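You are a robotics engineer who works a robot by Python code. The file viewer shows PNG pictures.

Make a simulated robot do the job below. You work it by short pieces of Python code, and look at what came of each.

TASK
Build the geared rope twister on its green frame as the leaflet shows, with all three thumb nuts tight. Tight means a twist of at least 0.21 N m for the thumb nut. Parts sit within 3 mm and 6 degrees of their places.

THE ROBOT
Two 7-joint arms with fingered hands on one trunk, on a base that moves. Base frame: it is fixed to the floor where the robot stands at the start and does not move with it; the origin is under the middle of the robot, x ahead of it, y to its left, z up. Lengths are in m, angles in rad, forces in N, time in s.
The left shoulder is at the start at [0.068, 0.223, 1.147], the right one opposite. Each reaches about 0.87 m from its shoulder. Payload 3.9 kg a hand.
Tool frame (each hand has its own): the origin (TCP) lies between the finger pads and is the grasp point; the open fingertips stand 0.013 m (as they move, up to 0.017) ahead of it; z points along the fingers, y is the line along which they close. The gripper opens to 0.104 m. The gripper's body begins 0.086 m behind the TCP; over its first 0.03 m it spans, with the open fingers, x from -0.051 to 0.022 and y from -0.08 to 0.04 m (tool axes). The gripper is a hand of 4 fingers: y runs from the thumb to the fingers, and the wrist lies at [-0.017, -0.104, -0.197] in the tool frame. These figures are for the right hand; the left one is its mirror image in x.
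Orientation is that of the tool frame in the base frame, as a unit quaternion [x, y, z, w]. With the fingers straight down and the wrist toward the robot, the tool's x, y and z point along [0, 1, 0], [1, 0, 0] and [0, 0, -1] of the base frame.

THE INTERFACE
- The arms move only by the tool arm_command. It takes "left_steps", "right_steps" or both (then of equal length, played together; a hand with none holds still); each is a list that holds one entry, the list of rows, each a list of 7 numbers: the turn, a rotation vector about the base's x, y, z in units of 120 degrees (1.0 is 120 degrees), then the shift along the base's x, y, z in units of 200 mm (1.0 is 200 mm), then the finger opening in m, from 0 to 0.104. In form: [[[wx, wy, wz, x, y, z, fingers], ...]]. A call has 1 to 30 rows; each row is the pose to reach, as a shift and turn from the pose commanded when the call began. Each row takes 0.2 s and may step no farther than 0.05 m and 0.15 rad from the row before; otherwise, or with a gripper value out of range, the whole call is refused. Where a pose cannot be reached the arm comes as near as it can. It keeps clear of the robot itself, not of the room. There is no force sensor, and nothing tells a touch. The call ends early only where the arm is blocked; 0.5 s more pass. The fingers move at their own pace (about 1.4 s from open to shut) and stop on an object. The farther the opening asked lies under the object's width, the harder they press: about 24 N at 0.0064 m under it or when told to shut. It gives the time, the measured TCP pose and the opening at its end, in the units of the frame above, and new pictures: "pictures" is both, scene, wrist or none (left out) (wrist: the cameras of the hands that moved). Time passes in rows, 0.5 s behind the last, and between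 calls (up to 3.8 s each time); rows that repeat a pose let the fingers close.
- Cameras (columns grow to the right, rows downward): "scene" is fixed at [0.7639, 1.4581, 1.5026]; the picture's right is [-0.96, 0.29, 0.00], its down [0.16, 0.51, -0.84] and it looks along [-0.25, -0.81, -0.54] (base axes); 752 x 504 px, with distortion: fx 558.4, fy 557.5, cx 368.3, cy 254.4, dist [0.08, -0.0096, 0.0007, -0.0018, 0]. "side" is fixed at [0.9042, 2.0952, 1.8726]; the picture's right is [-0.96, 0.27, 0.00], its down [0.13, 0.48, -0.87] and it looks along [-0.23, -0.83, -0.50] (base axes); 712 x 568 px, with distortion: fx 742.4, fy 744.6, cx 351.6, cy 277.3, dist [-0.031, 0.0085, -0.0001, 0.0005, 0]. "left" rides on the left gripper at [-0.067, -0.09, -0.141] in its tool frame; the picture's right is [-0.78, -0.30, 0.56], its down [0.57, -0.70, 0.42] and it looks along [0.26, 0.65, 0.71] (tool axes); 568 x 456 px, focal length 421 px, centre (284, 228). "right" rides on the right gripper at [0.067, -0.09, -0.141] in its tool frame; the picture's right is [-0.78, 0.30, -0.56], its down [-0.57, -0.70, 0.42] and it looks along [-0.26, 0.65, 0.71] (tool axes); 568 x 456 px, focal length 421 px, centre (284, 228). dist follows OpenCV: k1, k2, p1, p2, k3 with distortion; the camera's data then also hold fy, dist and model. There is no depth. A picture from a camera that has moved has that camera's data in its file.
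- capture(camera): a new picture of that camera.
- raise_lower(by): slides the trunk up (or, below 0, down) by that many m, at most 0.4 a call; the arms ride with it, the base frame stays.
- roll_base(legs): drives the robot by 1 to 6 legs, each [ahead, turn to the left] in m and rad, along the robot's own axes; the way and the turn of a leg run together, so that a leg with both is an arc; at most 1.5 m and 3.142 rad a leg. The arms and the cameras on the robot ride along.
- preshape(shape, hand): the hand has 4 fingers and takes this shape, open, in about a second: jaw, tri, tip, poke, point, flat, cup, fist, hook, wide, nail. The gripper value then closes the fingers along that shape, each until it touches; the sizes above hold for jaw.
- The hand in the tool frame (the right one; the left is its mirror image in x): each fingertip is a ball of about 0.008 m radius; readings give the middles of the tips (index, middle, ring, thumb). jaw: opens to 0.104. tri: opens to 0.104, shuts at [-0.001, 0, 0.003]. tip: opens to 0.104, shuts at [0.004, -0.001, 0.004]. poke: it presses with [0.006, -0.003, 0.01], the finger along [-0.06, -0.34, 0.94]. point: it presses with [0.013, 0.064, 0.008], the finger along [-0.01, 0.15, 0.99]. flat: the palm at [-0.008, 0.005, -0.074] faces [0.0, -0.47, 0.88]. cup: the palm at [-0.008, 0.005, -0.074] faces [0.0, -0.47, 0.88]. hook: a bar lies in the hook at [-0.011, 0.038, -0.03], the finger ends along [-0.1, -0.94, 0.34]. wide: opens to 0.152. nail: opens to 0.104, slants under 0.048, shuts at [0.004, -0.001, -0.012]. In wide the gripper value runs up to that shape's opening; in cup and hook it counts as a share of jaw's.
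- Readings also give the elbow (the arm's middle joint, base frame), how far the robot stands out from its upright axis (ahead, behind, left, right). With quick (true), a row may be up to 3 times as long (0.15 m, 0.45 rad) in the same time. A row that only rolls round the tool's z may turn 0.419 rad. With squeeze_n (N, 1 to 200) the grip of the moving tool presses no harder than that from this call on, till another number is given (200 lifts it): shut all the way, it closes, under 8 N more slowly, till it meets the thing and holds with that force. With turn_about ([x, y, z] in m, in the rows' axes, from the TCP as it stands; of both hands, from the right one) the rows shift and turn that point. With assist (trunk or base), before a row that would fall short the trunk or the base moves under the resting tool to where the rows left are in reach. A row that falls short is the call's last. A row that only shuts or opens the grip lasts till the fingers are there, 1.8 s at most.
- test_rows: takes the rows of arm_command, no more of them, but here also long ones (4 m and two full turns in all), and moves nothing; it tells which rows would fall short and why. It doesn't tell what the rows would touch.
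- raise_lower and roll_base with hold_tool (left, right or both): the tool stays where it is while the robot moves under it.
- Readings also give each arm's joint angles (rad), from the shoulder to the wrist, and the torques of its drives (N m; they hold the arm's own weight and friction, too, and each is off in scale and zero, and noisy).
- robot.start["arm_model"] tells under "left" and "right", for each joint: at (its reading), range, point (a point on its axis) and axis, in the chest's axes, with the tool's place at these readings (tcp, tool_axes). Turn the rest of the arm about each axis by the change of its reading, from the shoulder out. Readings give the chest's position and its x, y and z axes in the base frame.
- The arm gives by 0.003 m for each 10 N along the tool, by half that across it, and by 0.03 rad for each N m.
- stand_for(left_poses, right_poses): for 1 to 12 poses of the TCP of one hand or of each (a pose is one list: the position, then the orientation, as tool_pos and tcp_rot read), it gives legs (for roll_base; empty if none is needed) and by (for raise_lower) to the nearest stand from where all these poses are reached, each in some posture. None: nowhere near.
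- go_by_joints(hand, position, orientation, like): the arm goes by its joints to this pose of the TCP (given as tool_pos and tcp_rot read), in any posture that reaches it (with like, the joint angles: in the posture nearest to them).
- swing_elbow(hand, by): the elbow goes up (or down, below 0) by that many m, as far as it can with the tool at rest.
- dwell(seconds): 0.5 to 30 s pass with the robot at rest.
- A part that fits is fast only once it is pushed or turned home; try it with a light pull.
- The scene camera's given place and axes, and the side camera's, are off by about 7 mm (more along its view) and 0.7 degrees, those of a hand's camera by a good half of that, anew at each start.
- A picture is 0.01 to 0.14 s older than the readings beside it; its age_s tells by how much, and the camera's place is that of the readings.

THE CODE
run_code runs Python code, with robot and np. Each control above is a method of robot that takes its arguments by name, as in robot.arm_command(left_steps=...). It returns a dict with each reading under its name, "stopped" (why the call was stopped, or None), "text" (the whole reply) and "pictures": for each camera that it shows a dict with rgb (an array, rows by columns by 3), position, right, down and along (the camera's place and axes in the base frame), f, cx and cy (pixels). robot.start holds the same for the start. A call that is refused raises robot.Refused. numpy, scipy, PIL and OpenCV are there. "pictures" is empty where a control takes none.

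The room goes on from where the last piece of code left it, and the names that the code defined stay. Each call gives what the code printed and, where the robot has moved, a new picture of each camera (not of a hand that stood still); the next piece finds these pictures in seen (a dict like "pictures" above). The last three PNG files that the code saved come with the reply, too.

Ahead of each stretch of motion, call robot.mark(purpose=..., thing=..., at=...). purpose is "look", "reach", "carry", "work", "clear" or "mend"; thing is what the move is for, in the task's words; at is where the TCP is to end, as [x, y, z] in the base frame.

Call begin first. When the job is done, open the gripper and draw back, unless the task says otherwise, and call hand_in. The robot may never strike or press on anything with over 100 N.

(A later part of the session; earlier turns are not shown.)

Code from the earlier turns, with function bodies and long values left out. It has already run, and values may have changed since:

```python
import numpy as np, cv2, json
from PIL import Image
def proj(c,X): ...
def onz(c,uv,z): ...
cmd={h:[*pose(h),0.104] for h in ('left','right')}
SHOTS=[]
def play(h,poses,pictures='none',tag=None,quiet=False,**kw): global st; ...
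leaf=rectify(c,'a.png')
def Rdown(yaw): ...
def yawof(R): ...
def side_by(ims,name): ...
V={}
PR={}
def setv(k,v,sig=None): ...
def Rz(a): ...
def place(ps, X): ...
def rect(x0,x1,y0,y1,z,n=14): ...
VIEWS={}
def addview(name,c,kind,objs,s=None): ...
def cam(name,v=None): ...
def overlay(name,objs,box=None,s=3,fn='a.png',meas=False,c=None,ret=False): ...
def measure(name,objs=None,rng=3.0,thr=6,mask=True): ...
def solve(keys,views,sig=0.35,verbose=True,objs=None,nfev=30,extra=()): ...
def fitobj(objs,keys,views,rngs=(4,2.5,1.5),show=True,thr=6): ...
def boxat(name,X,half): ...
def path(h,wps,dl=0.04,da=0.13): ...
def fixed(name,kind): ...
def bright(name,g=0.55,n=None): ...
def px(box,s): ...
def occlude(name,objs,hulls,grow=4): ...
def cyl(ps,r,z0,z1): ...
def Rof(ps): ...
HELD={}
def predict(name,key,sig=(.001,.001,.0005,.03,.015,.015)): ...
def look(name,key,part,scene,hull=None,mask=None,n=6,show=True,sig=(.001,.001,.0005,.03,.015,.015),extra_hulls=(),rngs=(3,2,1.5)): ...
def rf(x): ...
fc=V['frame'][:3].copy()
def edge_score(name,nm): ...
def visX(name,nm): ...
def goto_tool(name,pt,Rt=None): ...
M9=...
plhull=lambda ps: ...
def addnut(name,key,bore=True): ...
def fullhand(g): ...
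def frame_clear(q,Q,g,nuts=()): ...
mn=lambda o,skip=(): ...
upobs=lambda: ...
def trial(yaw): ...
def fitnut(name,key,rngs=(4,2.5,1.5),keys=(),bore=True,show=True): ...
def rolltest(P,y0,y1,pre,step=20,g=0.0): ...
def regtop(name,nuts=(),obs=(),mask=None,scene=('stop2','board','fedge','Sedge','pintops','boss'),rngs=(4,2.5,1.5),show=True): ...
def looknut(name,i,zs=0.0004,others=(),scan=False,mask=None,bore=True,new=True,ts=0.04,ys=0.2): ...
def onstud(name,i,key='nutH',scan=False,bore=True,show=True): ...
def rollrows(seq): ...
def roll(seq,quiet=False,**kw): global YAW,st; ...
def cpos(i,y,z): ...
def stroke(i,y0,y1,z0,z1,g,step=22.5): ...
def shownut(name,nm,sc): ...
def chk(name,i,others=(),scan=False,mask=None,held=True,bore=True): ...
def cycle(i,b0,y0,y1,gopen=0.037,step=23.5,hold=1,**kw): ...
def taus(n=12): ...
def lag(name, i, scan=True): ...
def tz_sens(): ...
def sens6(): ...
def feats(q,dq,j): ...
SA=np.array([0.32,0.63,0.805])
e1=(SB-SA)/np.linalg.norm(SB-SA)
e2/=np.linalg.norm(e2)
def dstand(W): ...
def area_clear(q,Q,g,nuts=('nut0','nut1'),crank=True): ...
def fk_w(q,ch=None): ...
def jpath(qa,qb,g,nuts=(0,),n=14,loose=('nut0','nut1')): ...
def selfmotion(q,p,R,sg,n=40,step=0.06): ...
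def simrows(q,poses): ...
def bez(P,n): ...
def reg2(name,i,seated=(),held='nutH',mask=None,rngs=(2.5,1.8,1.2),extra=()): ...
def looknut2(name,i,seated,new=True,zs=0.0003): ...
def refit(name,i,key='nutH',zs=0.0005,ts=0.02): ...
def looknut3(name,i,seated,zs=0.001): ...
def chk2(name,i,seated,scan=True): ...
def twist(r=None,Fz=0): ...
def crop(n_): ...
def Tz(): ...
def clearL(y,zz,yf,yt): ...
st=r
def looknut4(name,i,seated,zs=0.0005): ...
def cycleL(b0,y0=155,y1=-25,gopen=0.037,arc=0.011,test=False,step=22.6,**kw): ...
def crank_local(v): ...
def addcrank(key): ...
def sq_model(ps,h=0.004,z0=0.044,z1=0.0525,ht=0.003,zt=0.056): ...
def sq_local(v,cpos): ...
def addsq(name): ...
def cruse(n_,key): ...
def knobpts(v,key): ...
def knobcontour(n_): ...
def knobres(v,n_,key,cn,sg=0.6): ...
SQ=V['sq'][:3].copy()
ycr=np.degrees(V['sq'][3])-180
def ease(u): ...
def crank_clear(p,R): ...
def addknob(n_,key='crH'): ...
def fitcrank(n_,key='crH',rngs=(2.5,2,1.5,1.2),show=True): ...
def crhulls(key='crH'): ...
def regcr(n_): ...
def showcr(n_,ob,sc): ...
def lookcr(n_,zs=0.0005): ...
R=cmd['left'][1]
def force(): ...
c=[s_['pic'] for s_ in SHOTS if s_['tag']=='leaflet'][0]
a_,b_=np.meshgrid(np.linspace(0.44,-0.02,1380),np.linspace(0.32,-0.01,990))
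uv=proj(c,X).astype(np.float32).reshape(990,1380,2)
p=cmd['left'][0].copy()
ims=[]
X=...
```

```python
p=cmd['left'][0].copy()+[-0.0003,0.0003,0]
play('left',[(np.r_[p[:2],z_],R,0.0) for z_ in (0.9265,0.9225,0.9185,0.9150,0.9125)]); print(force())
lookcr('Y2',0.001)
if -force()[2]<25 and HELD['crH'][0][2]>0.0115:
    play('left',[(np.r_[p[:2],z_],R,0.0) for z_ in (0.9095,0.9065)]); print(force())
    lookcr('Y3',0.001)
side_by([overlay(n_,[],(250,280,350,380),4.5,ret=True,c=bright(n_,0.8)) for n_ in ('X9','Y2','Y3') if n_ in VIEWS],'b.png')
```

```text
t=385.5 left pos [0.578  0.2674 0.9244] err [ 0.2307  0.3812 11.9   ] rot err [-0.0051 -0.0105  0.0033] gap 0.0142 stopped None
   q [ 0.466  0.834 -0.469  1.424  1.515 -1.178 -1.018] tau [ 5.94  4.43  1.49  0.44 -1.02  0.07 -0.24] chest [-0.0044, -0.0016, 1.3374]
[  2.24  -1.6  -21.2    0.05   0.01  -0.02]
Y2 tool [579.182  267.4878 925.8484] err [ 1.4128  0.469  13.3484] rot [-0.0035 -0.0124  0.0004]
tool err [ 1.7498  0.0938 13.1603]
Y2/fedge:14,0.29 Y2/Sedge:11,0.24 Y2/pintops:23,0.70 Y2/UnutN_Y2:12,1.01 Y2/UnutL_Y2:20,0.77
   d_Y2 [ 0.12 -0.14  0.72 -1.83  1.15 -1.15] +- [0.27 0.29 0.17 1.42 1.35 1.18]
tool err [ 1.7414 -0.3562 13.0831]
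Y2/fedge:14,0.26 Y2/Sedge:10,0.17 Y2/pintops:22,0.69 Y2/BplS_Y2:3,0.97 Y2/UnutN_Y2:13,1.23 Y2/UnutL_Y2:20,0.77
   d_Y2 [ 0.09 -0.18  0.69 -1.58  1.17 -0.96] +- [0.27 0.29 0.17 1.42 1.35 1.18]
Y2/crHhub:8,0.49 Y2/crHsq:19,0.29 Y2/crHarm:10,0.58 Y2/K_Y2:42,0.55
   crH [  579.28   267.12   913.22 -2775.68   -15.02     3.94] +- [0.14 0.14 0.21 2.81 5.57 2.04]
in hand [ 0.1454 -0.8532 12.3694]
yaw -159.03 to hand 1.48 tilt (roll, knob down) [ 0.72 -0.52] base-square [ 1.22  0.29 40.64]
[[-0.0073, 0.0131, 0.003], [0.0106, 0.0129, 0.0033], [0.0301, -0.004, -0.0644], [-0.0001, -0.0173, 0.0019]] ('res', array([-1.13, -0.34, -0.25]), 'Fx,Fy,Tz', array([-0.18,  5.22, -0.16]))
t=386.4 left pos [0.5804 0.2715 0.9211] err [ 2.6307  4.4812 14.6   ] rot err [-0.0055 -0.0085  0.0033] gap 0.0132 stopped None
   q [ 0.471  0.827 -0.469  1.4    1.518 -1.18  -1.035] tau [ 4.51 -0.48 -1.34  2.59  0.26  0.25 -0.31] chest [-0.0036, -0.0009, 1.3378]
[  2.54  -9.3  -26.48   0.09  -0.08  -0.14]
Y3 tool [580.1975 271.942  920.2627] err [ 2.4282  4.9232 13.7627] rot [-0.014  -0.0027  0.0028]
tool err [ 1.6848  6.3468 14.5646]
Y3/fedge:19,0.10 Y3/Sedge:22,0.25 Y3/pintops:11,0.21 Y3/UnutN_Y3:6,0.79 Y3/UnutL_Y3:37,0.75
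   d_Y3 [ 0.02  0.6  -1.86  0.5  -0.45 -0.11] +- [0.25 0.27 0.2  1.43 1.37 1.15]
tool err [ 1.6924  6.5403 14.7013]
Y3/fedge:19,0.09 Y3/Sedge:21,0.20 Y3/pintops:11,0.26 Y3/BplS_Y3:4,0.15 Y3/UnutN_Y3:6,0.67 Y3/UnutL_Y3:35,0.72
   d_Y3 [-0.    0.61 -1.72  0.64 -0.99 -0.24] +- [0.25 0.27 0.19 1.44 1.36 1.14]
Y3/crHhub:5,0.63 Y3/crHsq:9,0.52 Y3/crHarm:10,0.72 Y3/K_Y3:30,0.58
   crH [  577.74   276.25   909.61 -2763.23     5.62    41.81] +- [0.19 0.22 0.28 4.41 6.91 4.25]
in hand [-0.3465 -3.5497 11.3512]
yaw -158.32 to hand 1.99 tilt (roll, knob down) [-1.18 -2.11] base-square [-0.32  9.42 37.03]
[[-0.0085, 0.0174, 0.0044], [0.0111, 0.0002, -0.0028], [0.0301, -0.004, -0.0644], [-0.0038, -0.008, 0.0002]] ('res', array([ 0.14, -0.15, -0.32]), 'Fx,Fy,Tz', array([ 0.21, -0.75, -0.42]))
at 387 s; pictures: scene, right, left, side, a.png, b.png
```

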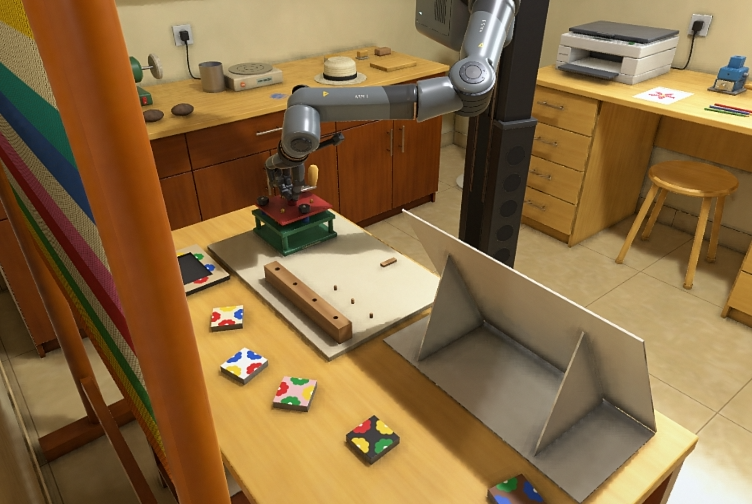

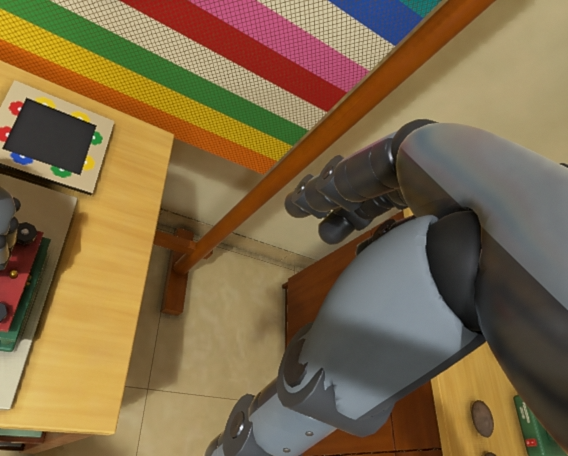

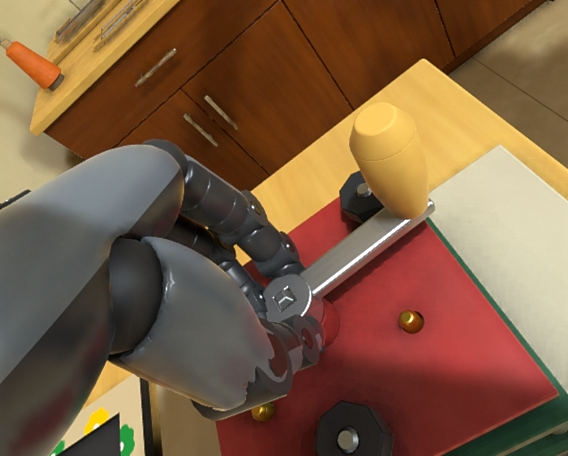

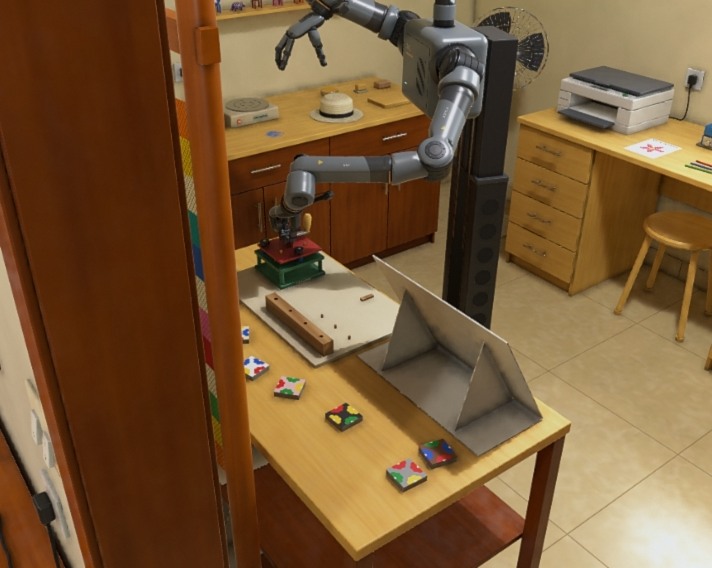

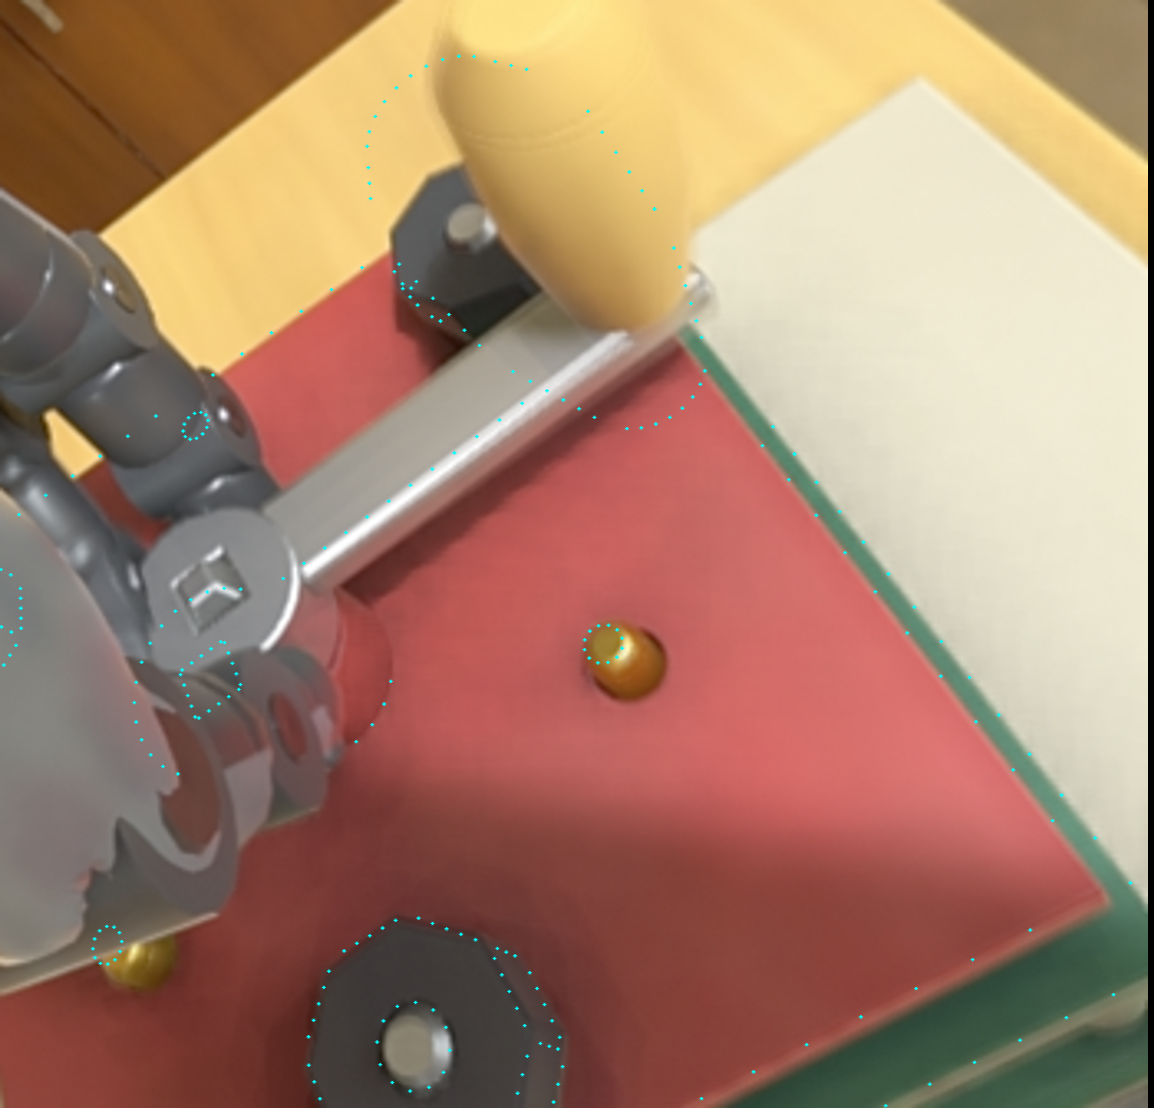

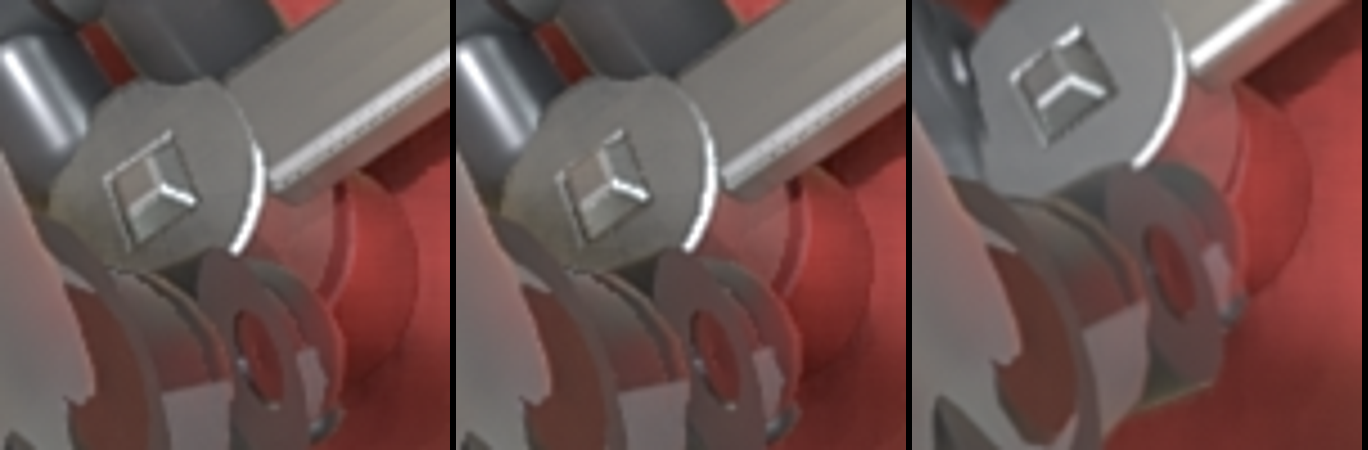

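```python
robot.mark(purpose='clear',thing='crank',at=[0.578,0.267,0.965])
R=cmd['left'][1]; pa=np.array([0.5790,0.2705,0.9205])
play('left',[(np.array([0.5784,0.269,0.9135]),R,0.0),(pa,R,0.0),(pa,R,0.048)]); print(force(),st['left_fingertips'])
play('left',[(np.array([0.5783,0.268,0.932]),R,0.048),(np.array([0.578,0.267,0.948]),R,0.048),(np.array([0.578,0.267,0.965]),R,0.048)]); print(force())
look('Y4',None,None,[],None,M9)
setv('crF',np.r_[SQ+[0,0,0.0405],np.radians(ycr),0,0],[.001,.001,.002,.1,.05,.05]); V['crH']=V['crF'].copy()
ob=addcrank('crH')[:3]+[addknob('Y4')]
side_by([overlay('Y4',ob,(220,120,568,456),3.3,ret=True,c=bright('Y4',0.7))],'a.png')
```

```text
t=389.2 left pos [0.5805 0.2685 0.9235] err [ 1.5 -2.   3. ] rot err [-0.0029 -0.0001 -0.0031] gap 0.0476 stopped None
   q [ 0.464  0.834 -0.468  1.421  1.517 -1.185 -1.018] tau [13.04  9.11  8.01  3.16 -0.94 -0.05 -0.07] chest [-0.0002, -0.001, 1.3374]
[-1.04  3.35 -1.83  0.04 -0.   -0.03] [[-0.0098, 0.0316, 0.0039], [0.0107, 0.0328, 0.0034], [0.0304, -0.0075, -0.0544], [0.001, -0.0309, 0.0026]]
t=390.3 left pos [0.5768 0.2679 0.9648] err [-1.2  0.9 -0.2] rot err [-0.0013  0.0023  0.0011] gap 0.0498 stopped None
   q [ 0.464  0.89  -0.431  1.527  1.531 -1.232 -0.93 ] tau [14.76  7.46  8.83  4.09  0.    0.32 -0.02] chest [-0.0001, -0.0001, 1.3375]
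[-0.32  0.35  0.16 -0.02 -0.01 -0.05]
Y4 tool [578.3162 267.3889 963.6273] err [ 0.3162  0.3889 -1.3727] rot [-0.0022  0.001   0.0019]
at 390 s; pictures: scene, right, left, side, a.png
```

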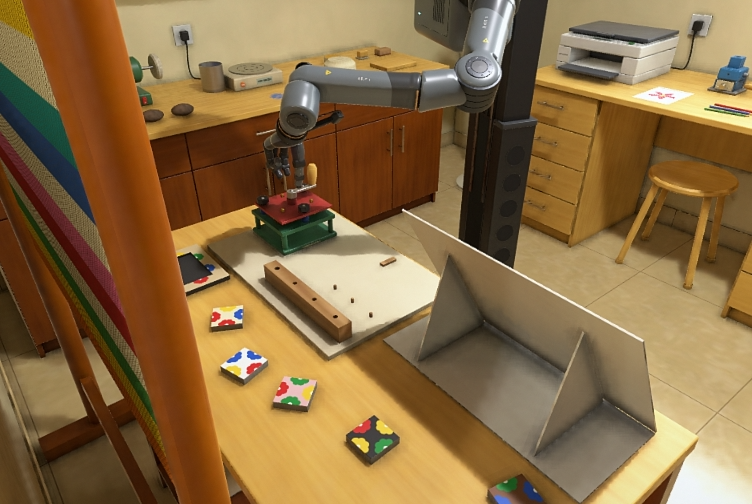

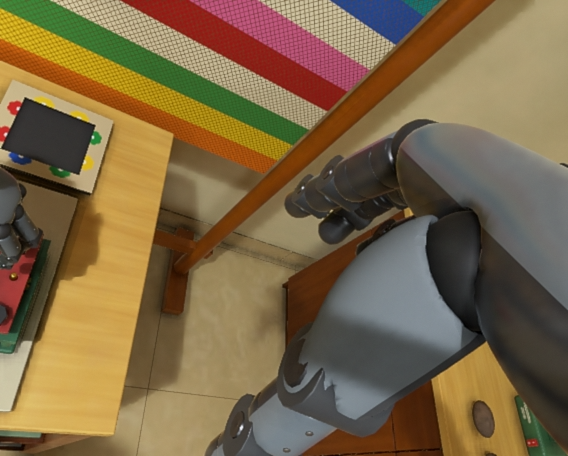

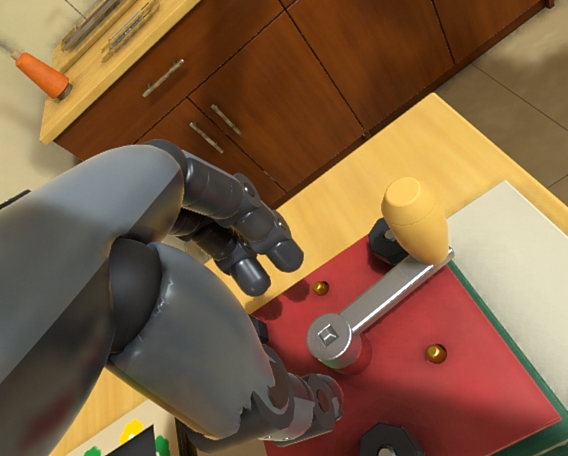

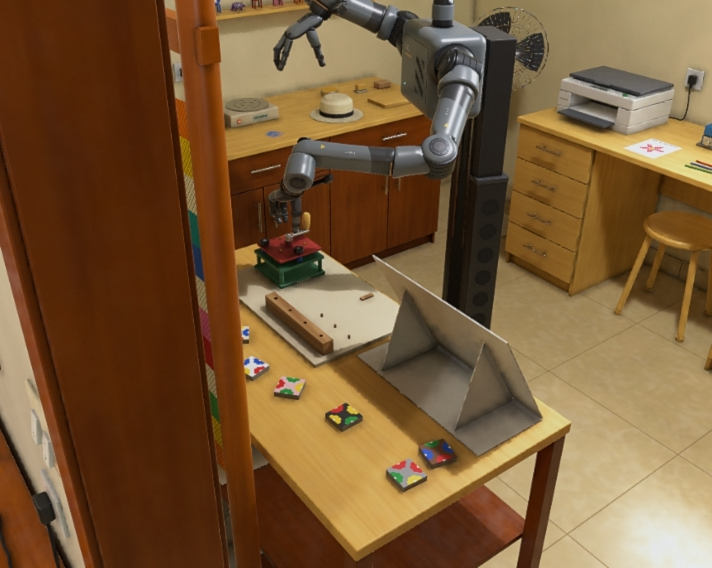

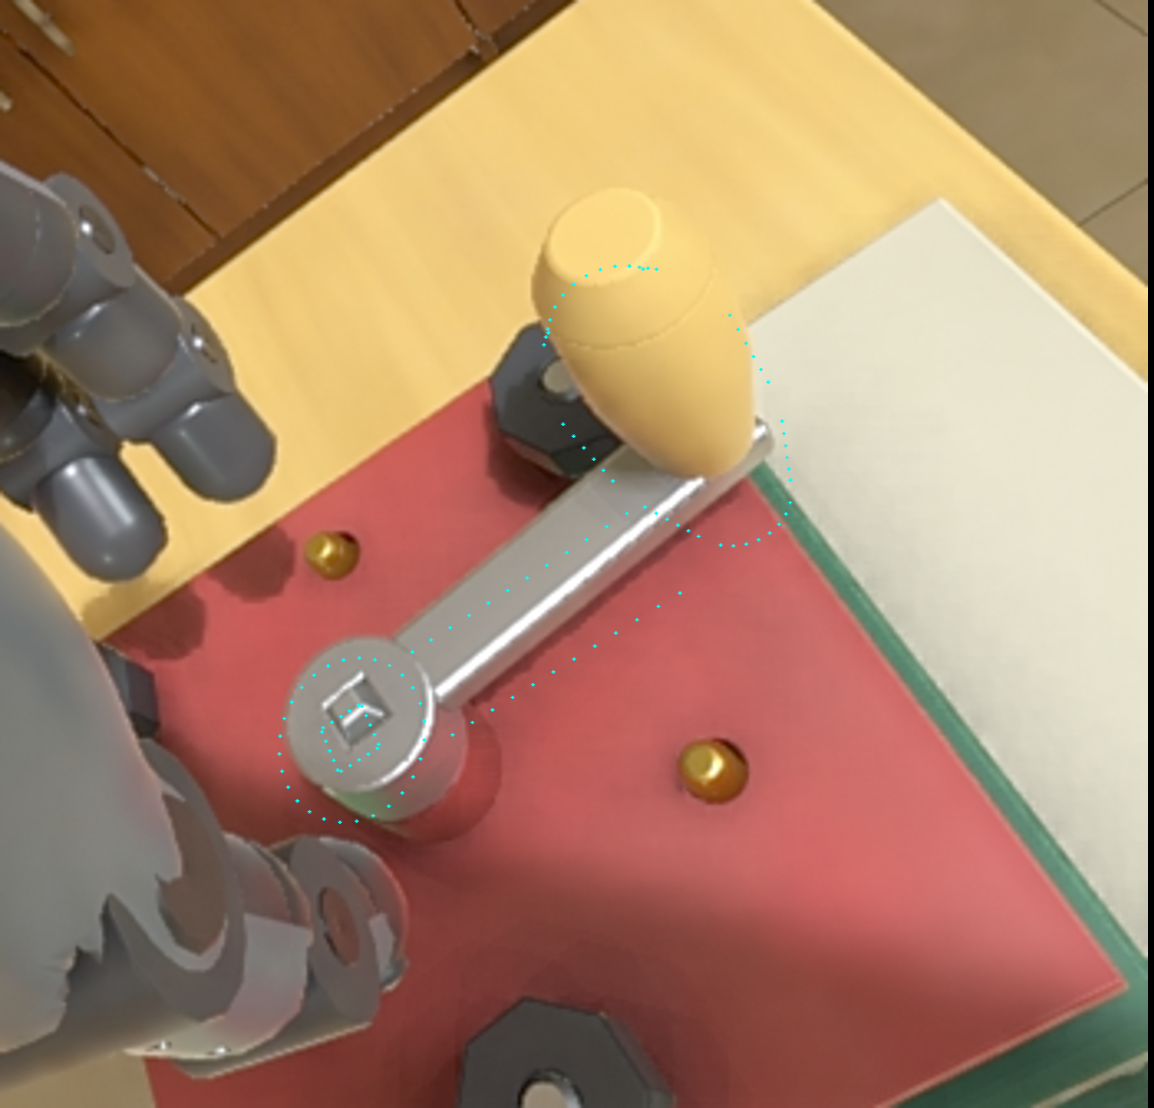

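```python
fixed('S24','S'); fixed('D24','D')
box=(190,170,460,370)
A=VIEWS['S23']['img'][170:370,190:460]; B=VIEWS['S24']['img'][170:370,190:460]
ims=[cv2.resize(x.clip(0,255).astype(np.uint8),None,fx=3,fy=3,interpolation=cv2.INTER_CUBIC) for x in (B,128+(B*(A.mean()/B.mean())-A)*1.5)]
side_by(ims,'b.png')
# register the camera to the frame with a loose prior: the fitted offset is the frame's shift
sv=PR['d_Y4']; setv('d_Y4',np.zeros(6),[.005,.005,.0007,.003,.003,.03])
V['crH']=np.r_[SQ+[0,-0.002,0.0405],np.radians(ycr+6),0,0]; ex=crhulls()+[cyl(V['crH'],0.02,0,0.015)]
for rg in ((10,6,4),(3,2,1.5)):
    sc=reg2('Y4',None,['nutN','nutF','nutL'],held=None,mask=M9,extra=ex,rngs=rg)
print(V['d_Y4'])
side_by([overlay('Y4',[visX('Y4',o) for o in sc],(220,120,568,456),3.3,ret=True,c=bright('Y4',0.7))],'a.png')
```

```text
Y4/Sedge:28,0.42 Y4/fedge:16,0.34 Y4/pintops:24,2.21 Y4/UnutN_Y4:24,1.78 Y4/UnutL_Y4:26,1.85
   d_Y4 [  1.93   1.22  -0.83   1.85   2.11 -11.37] +- [0.52 0.66 0.25 2.51 2.07 2.05]
tool err [-0.5688  2.1786 -2.0316]
Y4/Sedge:28,0.49 Y4/fedge:16,0.25 Y4/pintops:23,1.01 Y4/UnutN_Y4:23,1.18 Y4/UnutL_Y4:28,0.63
   d_Y4 [  1.83   1.2   -1.25   2.37   2.42 -10.89] +- [0.46 0.59 0.24 2.31 1.83 1.89]
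tool err [-0.6247  2.4738 -1.6816]
[ 0.0018  0.0012 -0.0012  0.0024  0.0024 -0.0109]
at 390 s; pictures: b.png, a.png
```

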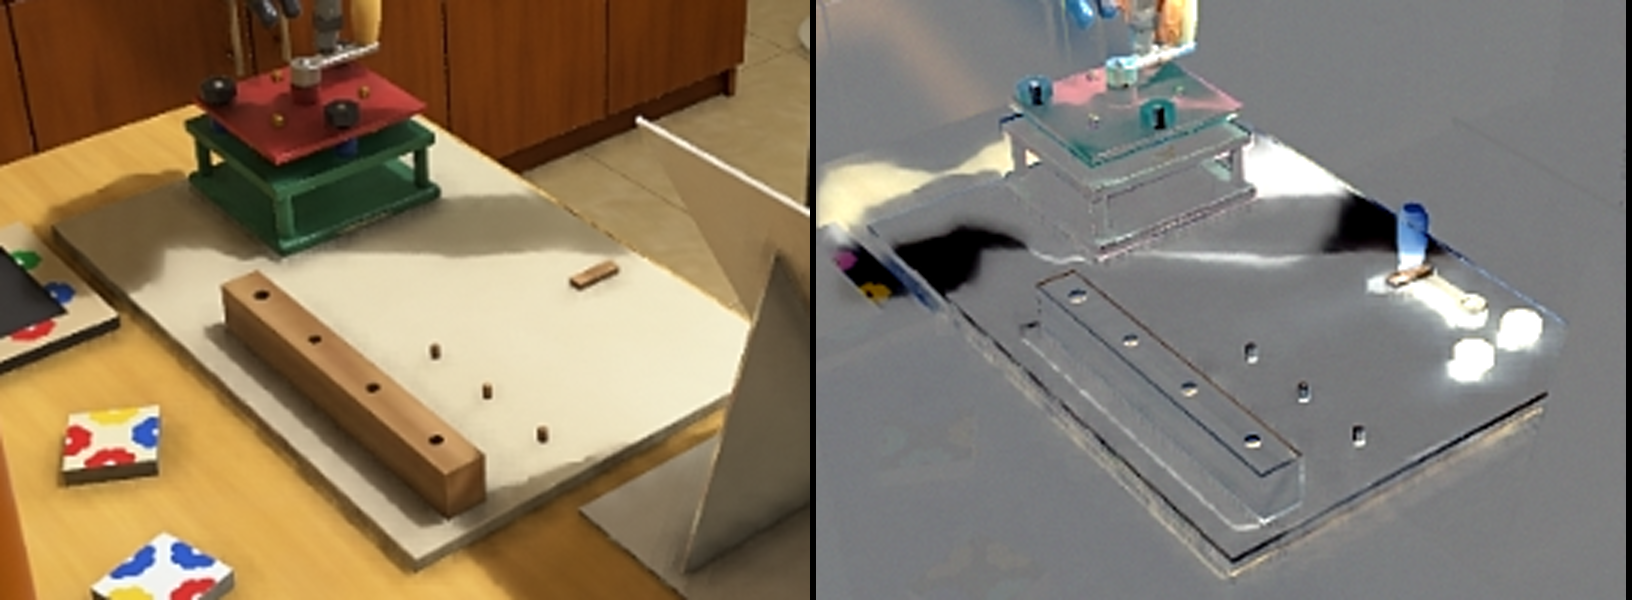

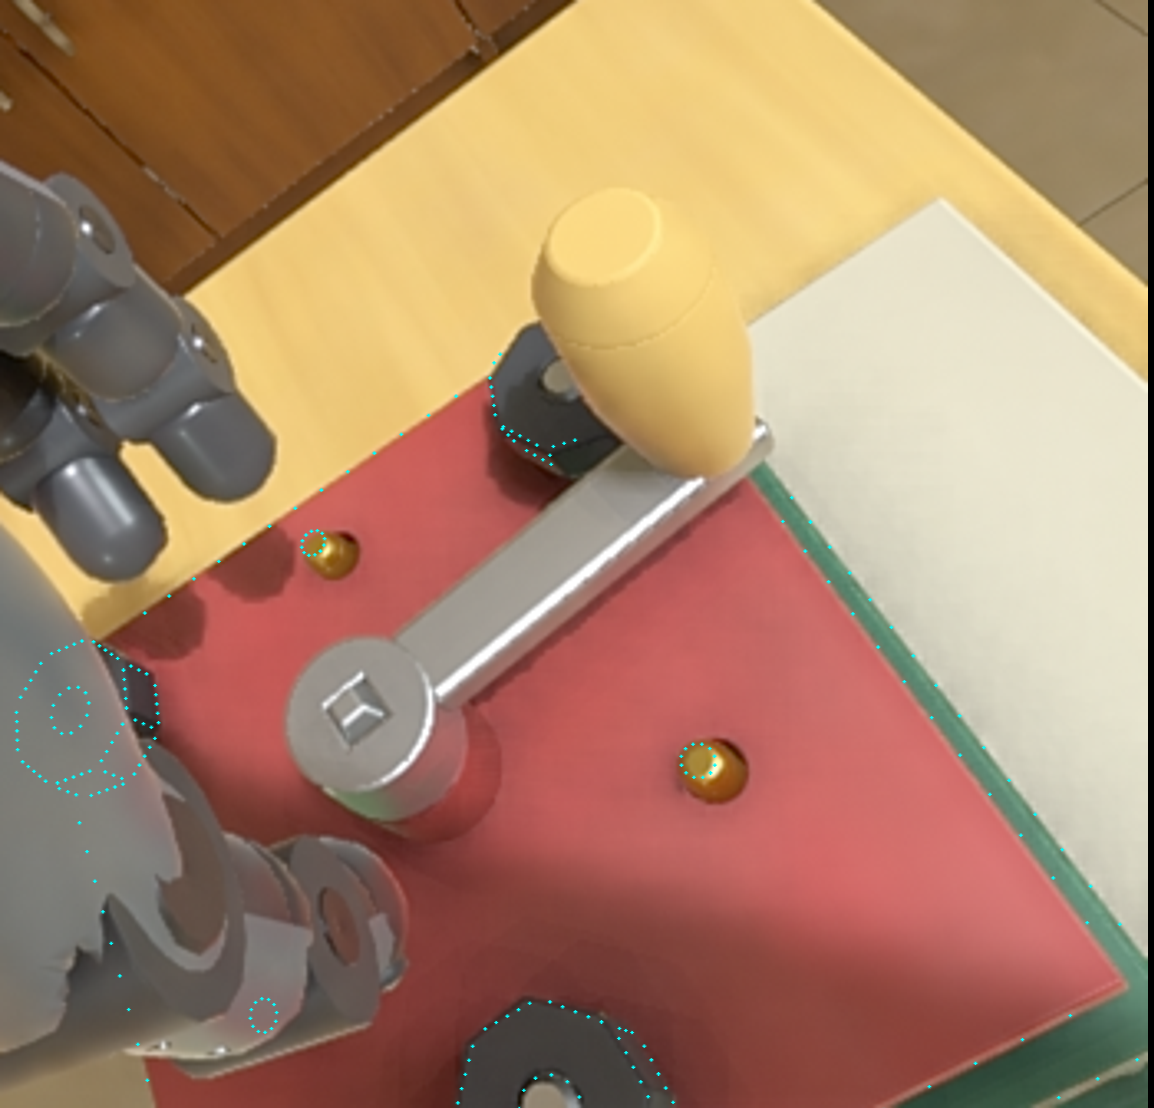

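```python
c=cam('Y4'); pY=px((220,120,568,456),3.3); hub_top=onz(c,pY(357,711),fc[2]+0.0548); print((hub_top-SQ)*1000)
best=[]
for dy in np.arange(0,12,1.0):
  for r_ in (-4,-2,0,2,4):
    for k_ in (-2,0,2,4,6):
        rv=Rz(np.radians(ycr+dy))@np.radians([r_,k_,0]); v=np.r_[0,0,0,np.radians(ycr+dy),rv[:2]]; v[:3]=hub_top-Rof(v)@[0,0,V['cdim'][1]]; V['crH']=v
        ob=addcrank('crH'); cruse('Y4','crH'); best.append((edge_score('Y4',addknob('Y4'))+0.5*edge_score('Y4','crHarm'),dy,r_,k_,v.copy()))
b=max(best,key=lambda x:x[0]); print(b[:4]); setv('crH',b[4],[.001,.001,.0007,.1,.06,.06]); ob=fitcrank('Y4',rngs=(4,3,2,1.5,1.2))
print('crank to frame',np.degrees(V['crH'][3]-V['frame'][3]))
showcr('Y4',ob,[])
C=fc+[-0.02,0,0.045]
side_by([overlay(n_,[],boxat(n_,C,50),8,ret=True) for n_ in ('S24','D24')],'b.png')
```

```text
[-2.2386 -1.3351 54.7999]
(3.883967258579479, np.float64(9.0), 0, 4)
Y4/crHhub:14,0.40 Y4/crHsq:13,0.34 Y4/crHarm:8,0.56 Y4/K_Y4:46,0.56
   crH [  577.06   266.71   912.18 -2617.87    59.61   -66.15] +- [0.14 0.16 0.27 3.35 7.24 3.04]
in hand [-0.1126  1.5267 51.1935]
yaw -149.99 to hand 10.68 tilt (roll, knob down) [-1.06  4.99] base-square [-1.01 -0.12 39.6 ]
crank to frame 9.978883534798973
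at 390 s; pictures: a.png, b.png
```

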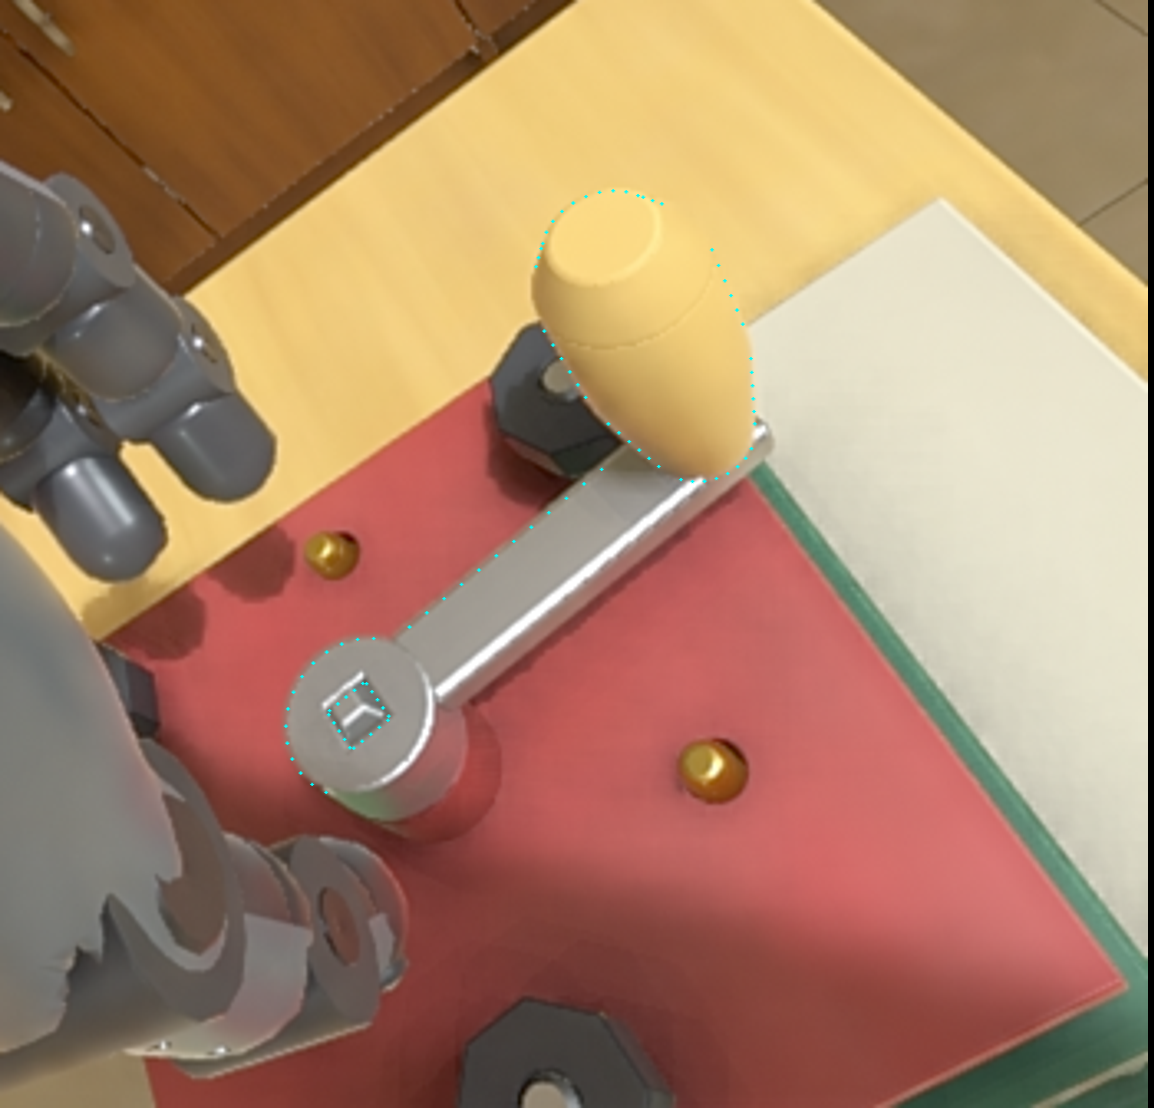

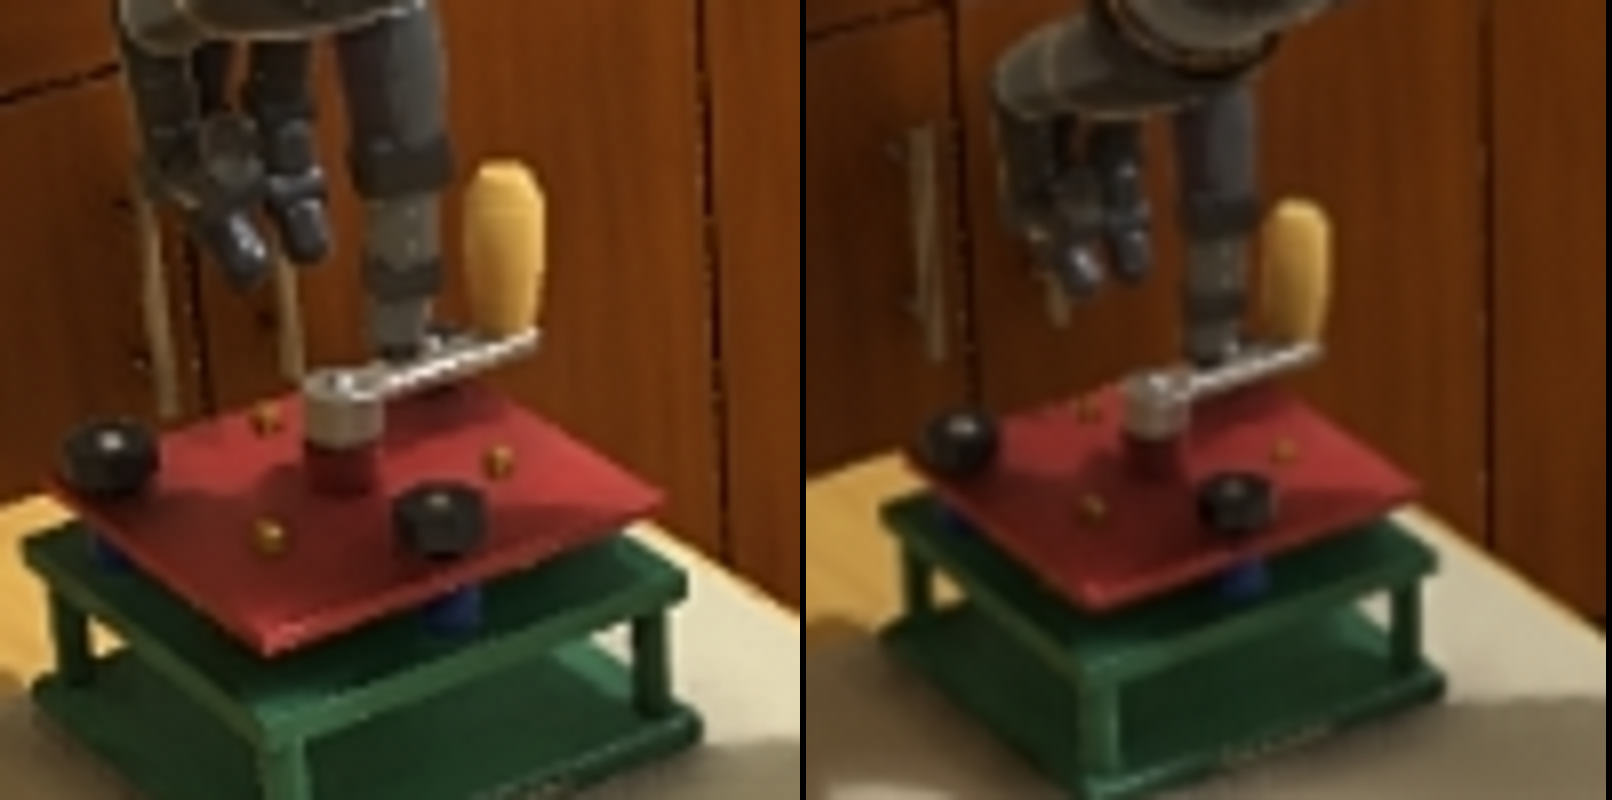

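```python
def regfixed(n_,k):
    ims=[robot.capture(camera=k)['pictures'][k] for i in range(8)]; c=dict(ims[-1]); img=np.mean([i['rgb'].astype(np.float32) for i in ims],0); c['rgb']=img.round().astype(np.uint8)
    addview(n_,c,n_[0],[]); VIEWS[n_]['img']=img; setv('d_'+n_,np.zeros(6),[.003,.003,.001,.0003,.0003,.0003])
    ex=crhulls(); ns=[cyl(V[k],0.0145,0,0.015) for k in ('nutN','nutF','nutL')]
    occlude(n_,['Sedge'],ex+ns,1); occlude(n_,['fedge'],ex+ns+[plhull(V['plS'])],1); sc=['Sedge','fedge']
    for k in ('nutF','nutL'): sc.append(addnut(n_,k,False))
    fitobj(sc,['d_'+n_],[n_],(2,1.5,1.2),True,thr=3); return sc
regfixed('S25','scene'); regfixed('D25','side')
def multicrank(vs,rngs=(2,1.5,1.2,1.0)):
    for rg in rngs:
        ob=[]
        for n_ in vs:
            o2=[addknob(n_)]
            if n_[0] not in 'SD': cruse(n_,'crH'); o2+=addcrank('crH')[:3]
            measure(n_,o2,rng=rg,thr=2); ob+=o2
        solve(['crH'],vs,objs=ob,verbose=rg==rngs[-1],nfev=8)
    print('to frame',np.degrees(V['crH'][3]-V['frame'][3]).round(2),'tilt (roll, knob down)',np.degrees(Rz(V['crH'][3]).T@np.r_[V['crH'][4:],0])[:2].round(2),'base',((V['crH'][:3]-SQ)*1000).round(2))
setv('crH',np.r_[SQ+[0,0,0.0405],V['crH'][3:]],[.001,.001,.001,.1,.1,.1]); PR['crH'][0][4:]=0; V['crH'][:3]+=[-0.001,0,-0.0005]
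multicrank(['Y4','S25','D25'])
lev=np.r_[SQ+[0,0,0.0405],V['crH'][3],0,0]; V['lev']=lev
side_by([overlay(n_,['K_'+n_,'crHhub'],boxat(n_,fc+[-0.035,-0.015,0.07],32),12,ret=True) for n_ in ('S25','D25')],'a.png')
side_by([overlay('Y4',[],boxat('Y4',hub_top,28),16,ret=True,c=bright('Y4',1.0))],'b.png')
```

```text
S25/Sedge:43,0.20 S25/fedge:52,0.21 S25/UnutF_S25:62,0.60 S25/UnutL_S25:62,0.25
   d_S25 [ 1.7   1.04 -0.09 -0.01 -0.01 -0.06] +- [0.45 0.42 0.96 0.3  0.3  0.3 ]
D25/Sedge:29,0.13 D25/fedge:45,0.15 D25/UnutF_D25:55,0.74 D25/UnutL_D25:66,0.42
   d_D25 [ 1.59  1.34 -0.11  0.01 -0.04 -0.03] +- [0.65 0.63 0.99 0.29 0.29 0.3 ]
Y4/crHhub:14,0.54 Y4/crHsq:13,0.19 Y4/crHarm:8,0.67 Y4/K_Y4:47,0.42 S25/K_S25:48,0.65 D25/K_D25:47,0.44
   crH [  576.87   266.92   912.63 -2616.09    60.31   -66.52] +- [0.11 0.15 0.22 3.09 5.68 2.86]
to frame 10.08 tilt (roll, knob down) [-1.08  5.03] base [-1.19  0.08 40.05]
at 390 s; pictures: a.png, b.png
```

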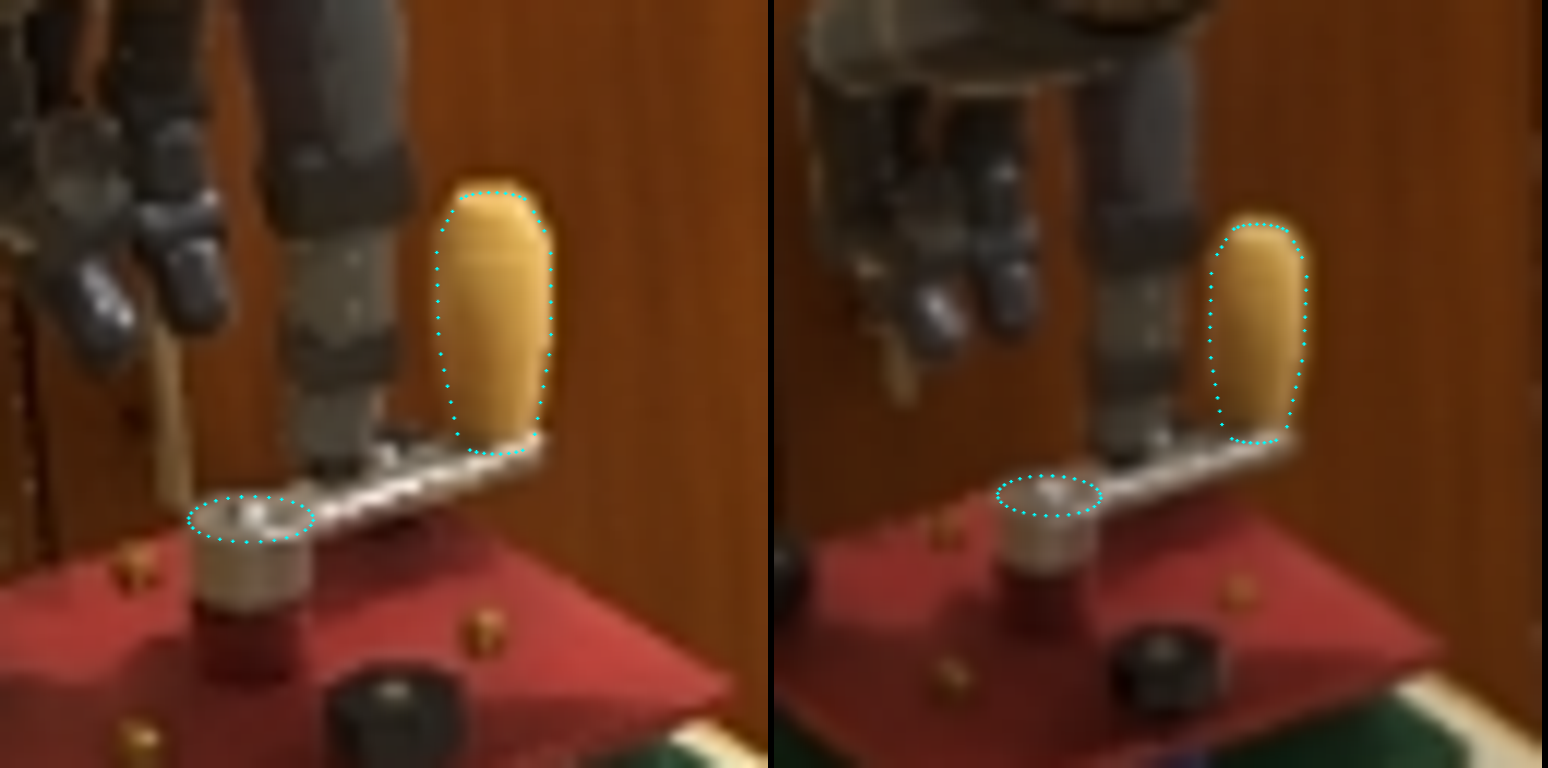

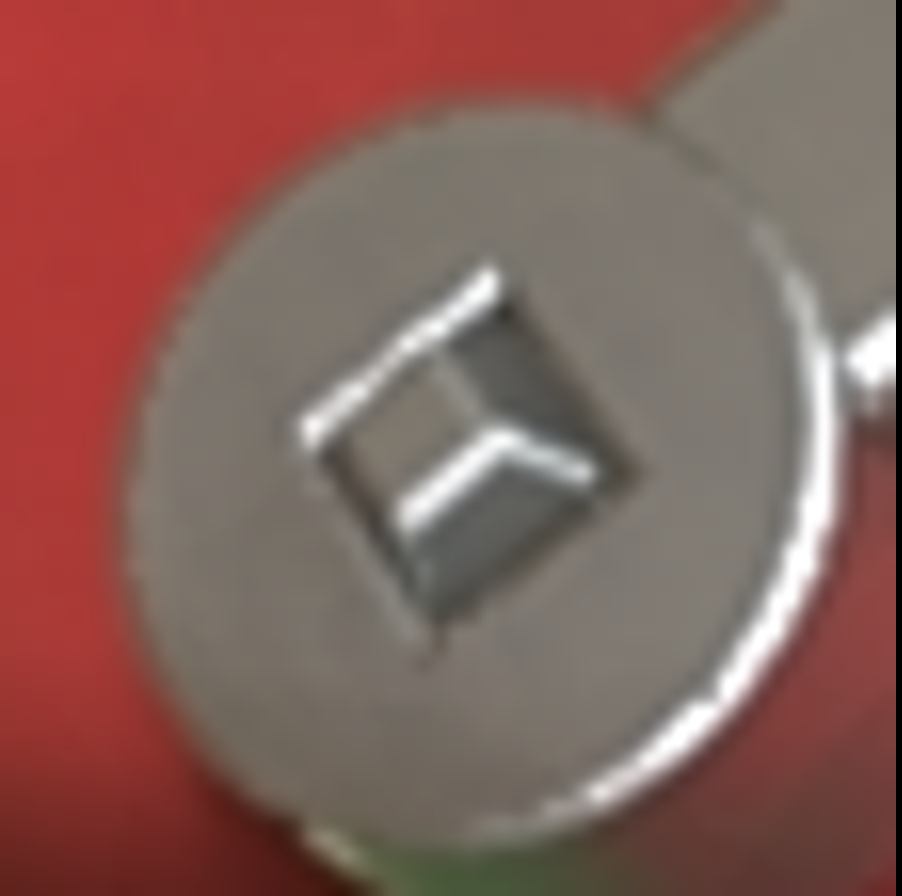

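```python
hc=place(V['crH'],[[0,0,0.0105]])[0]; Rt=Rdown(np.degrees(V['crH'][3])+90-1.5); pt=np.r_[hc[:2],fc[2]+0.0403]-Rt@np.array([0.0005,-0.0006,0.0142])
pc,Rc=goto_tool('Y4',pt,Rt); print(pt,pc,yawof(Rc),Rc[:,2]); Rc=Rdown(yawof(Rc))
robot.mark(purpose='mend',thing='crank',at=[float(x) for x in pc])
p0_=cmd['left'][0]; R0_=cmd['left'][1]; ph=pc+[0,0,0.008]
print(mn(frame_clear(pt,Rt,0.04,(0,1,2))))
play('left',path('left',[(ph+[0,0,0.010],Rc,0.042,2),(ph,Rc,0.042,1)]),squeeze_n=10)
def lookfree(n_,mask=M9,dprior=None):
    look(n_,None,None,[],None,mask); setv('d_'+n_,V['d_Y4'].copy(),[.002,.002,.0007,.002,.002,.004]); ex=crhulls()+[cyl(V['crH'],0.016,0,0.015)]
    for rg in ((5,3),(2,1.5)): sc=reg2(n_,None,['nutN','nutF','nutL'],held=None,mask=mask,extra=ex,rngs=rg)
    return sc
sc=lookfree('Y5'); setv('crH',V['crH'],[.001,.001,.0007,.1,.06,.06]); ob=fitcrank('Y5',rngs=(4,3,2,1.5,1.2)); showcr('Y5',ob,sc)
```

```text
[0.576  0.2655 0.9271] [0.5766 0.263  0.9288] -61.186795615861534 [-0.0061 -0.0051 -1.    ]
(6.8, 's2')
t=391.3 left pos [0.5759 0.2636 0.9359] err [-0.7479  0.5562 -0.8595] rot err [ 0.0005 -0.0019 -0.0018] gap 0.0421 stopped None
   q [ 0.382  0.881 -0.461  1.599  1.375 -1.077 -0.754] tau [13.8   6.64  8.87  4.48 -0.24  0.51  0.01] chest [0.0004, -0.0001, 1.3375]
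Y5 tool [577.9509 262.626  935.6057] err [ 1.303  -0.4178 -1.1538] rot [ 0.0014 -0.0012 -0.0002]
Y5/Sedge:18,1.04 Y5/fedge:15,0.75 Y5/pintops:12,0.41 Y5/UnutN_Y5:15,0.88 Y5/UnutL_Y5:20,2.07
   d_Y5 [  1.68   2.06  -0.87   2.24   0.8  -11.32] +- [0.36 0.42 0.28 1.78 1.68 2.06]
tool err [ 0.2915  2.0678 -2.1122]
Y5/Sedge:17,1.70 Y5/fedge:16,0.38 Y5/pintops:12,0.78 Y5/UnutN_Y5:14,1.29 Y5/UnutL_Y5:23,1.06
   d_Y5 [ 1.9   2.38 -1.12  2.12  2.1  -8.2 ] +- [0.35 0.39 0.24 1.74 1.65 1.65]
tool err [ 0.1134  2.4297 -2.1225]
Y5/crHhub:10,0.12 Y5/crHsq:14,0.59 Y5/crHarm:12,0.59 Y5/K_Y5:41,0.44
   crH [  576.71   266.2    913.39 -2623.61    35.08   -72.1 ] +- [0.15 0.14 0.25 2.62 5.6  2.37]
in hand [ 0.1087 -0.5937 21.2541]
yaw -150.32 to hand 1.09 tilt (roll, knob down) [0.3  4.58] base-square [-1.36 -0.63 40.81]
at 391 s; pictures: scene, left, side, a.png
```

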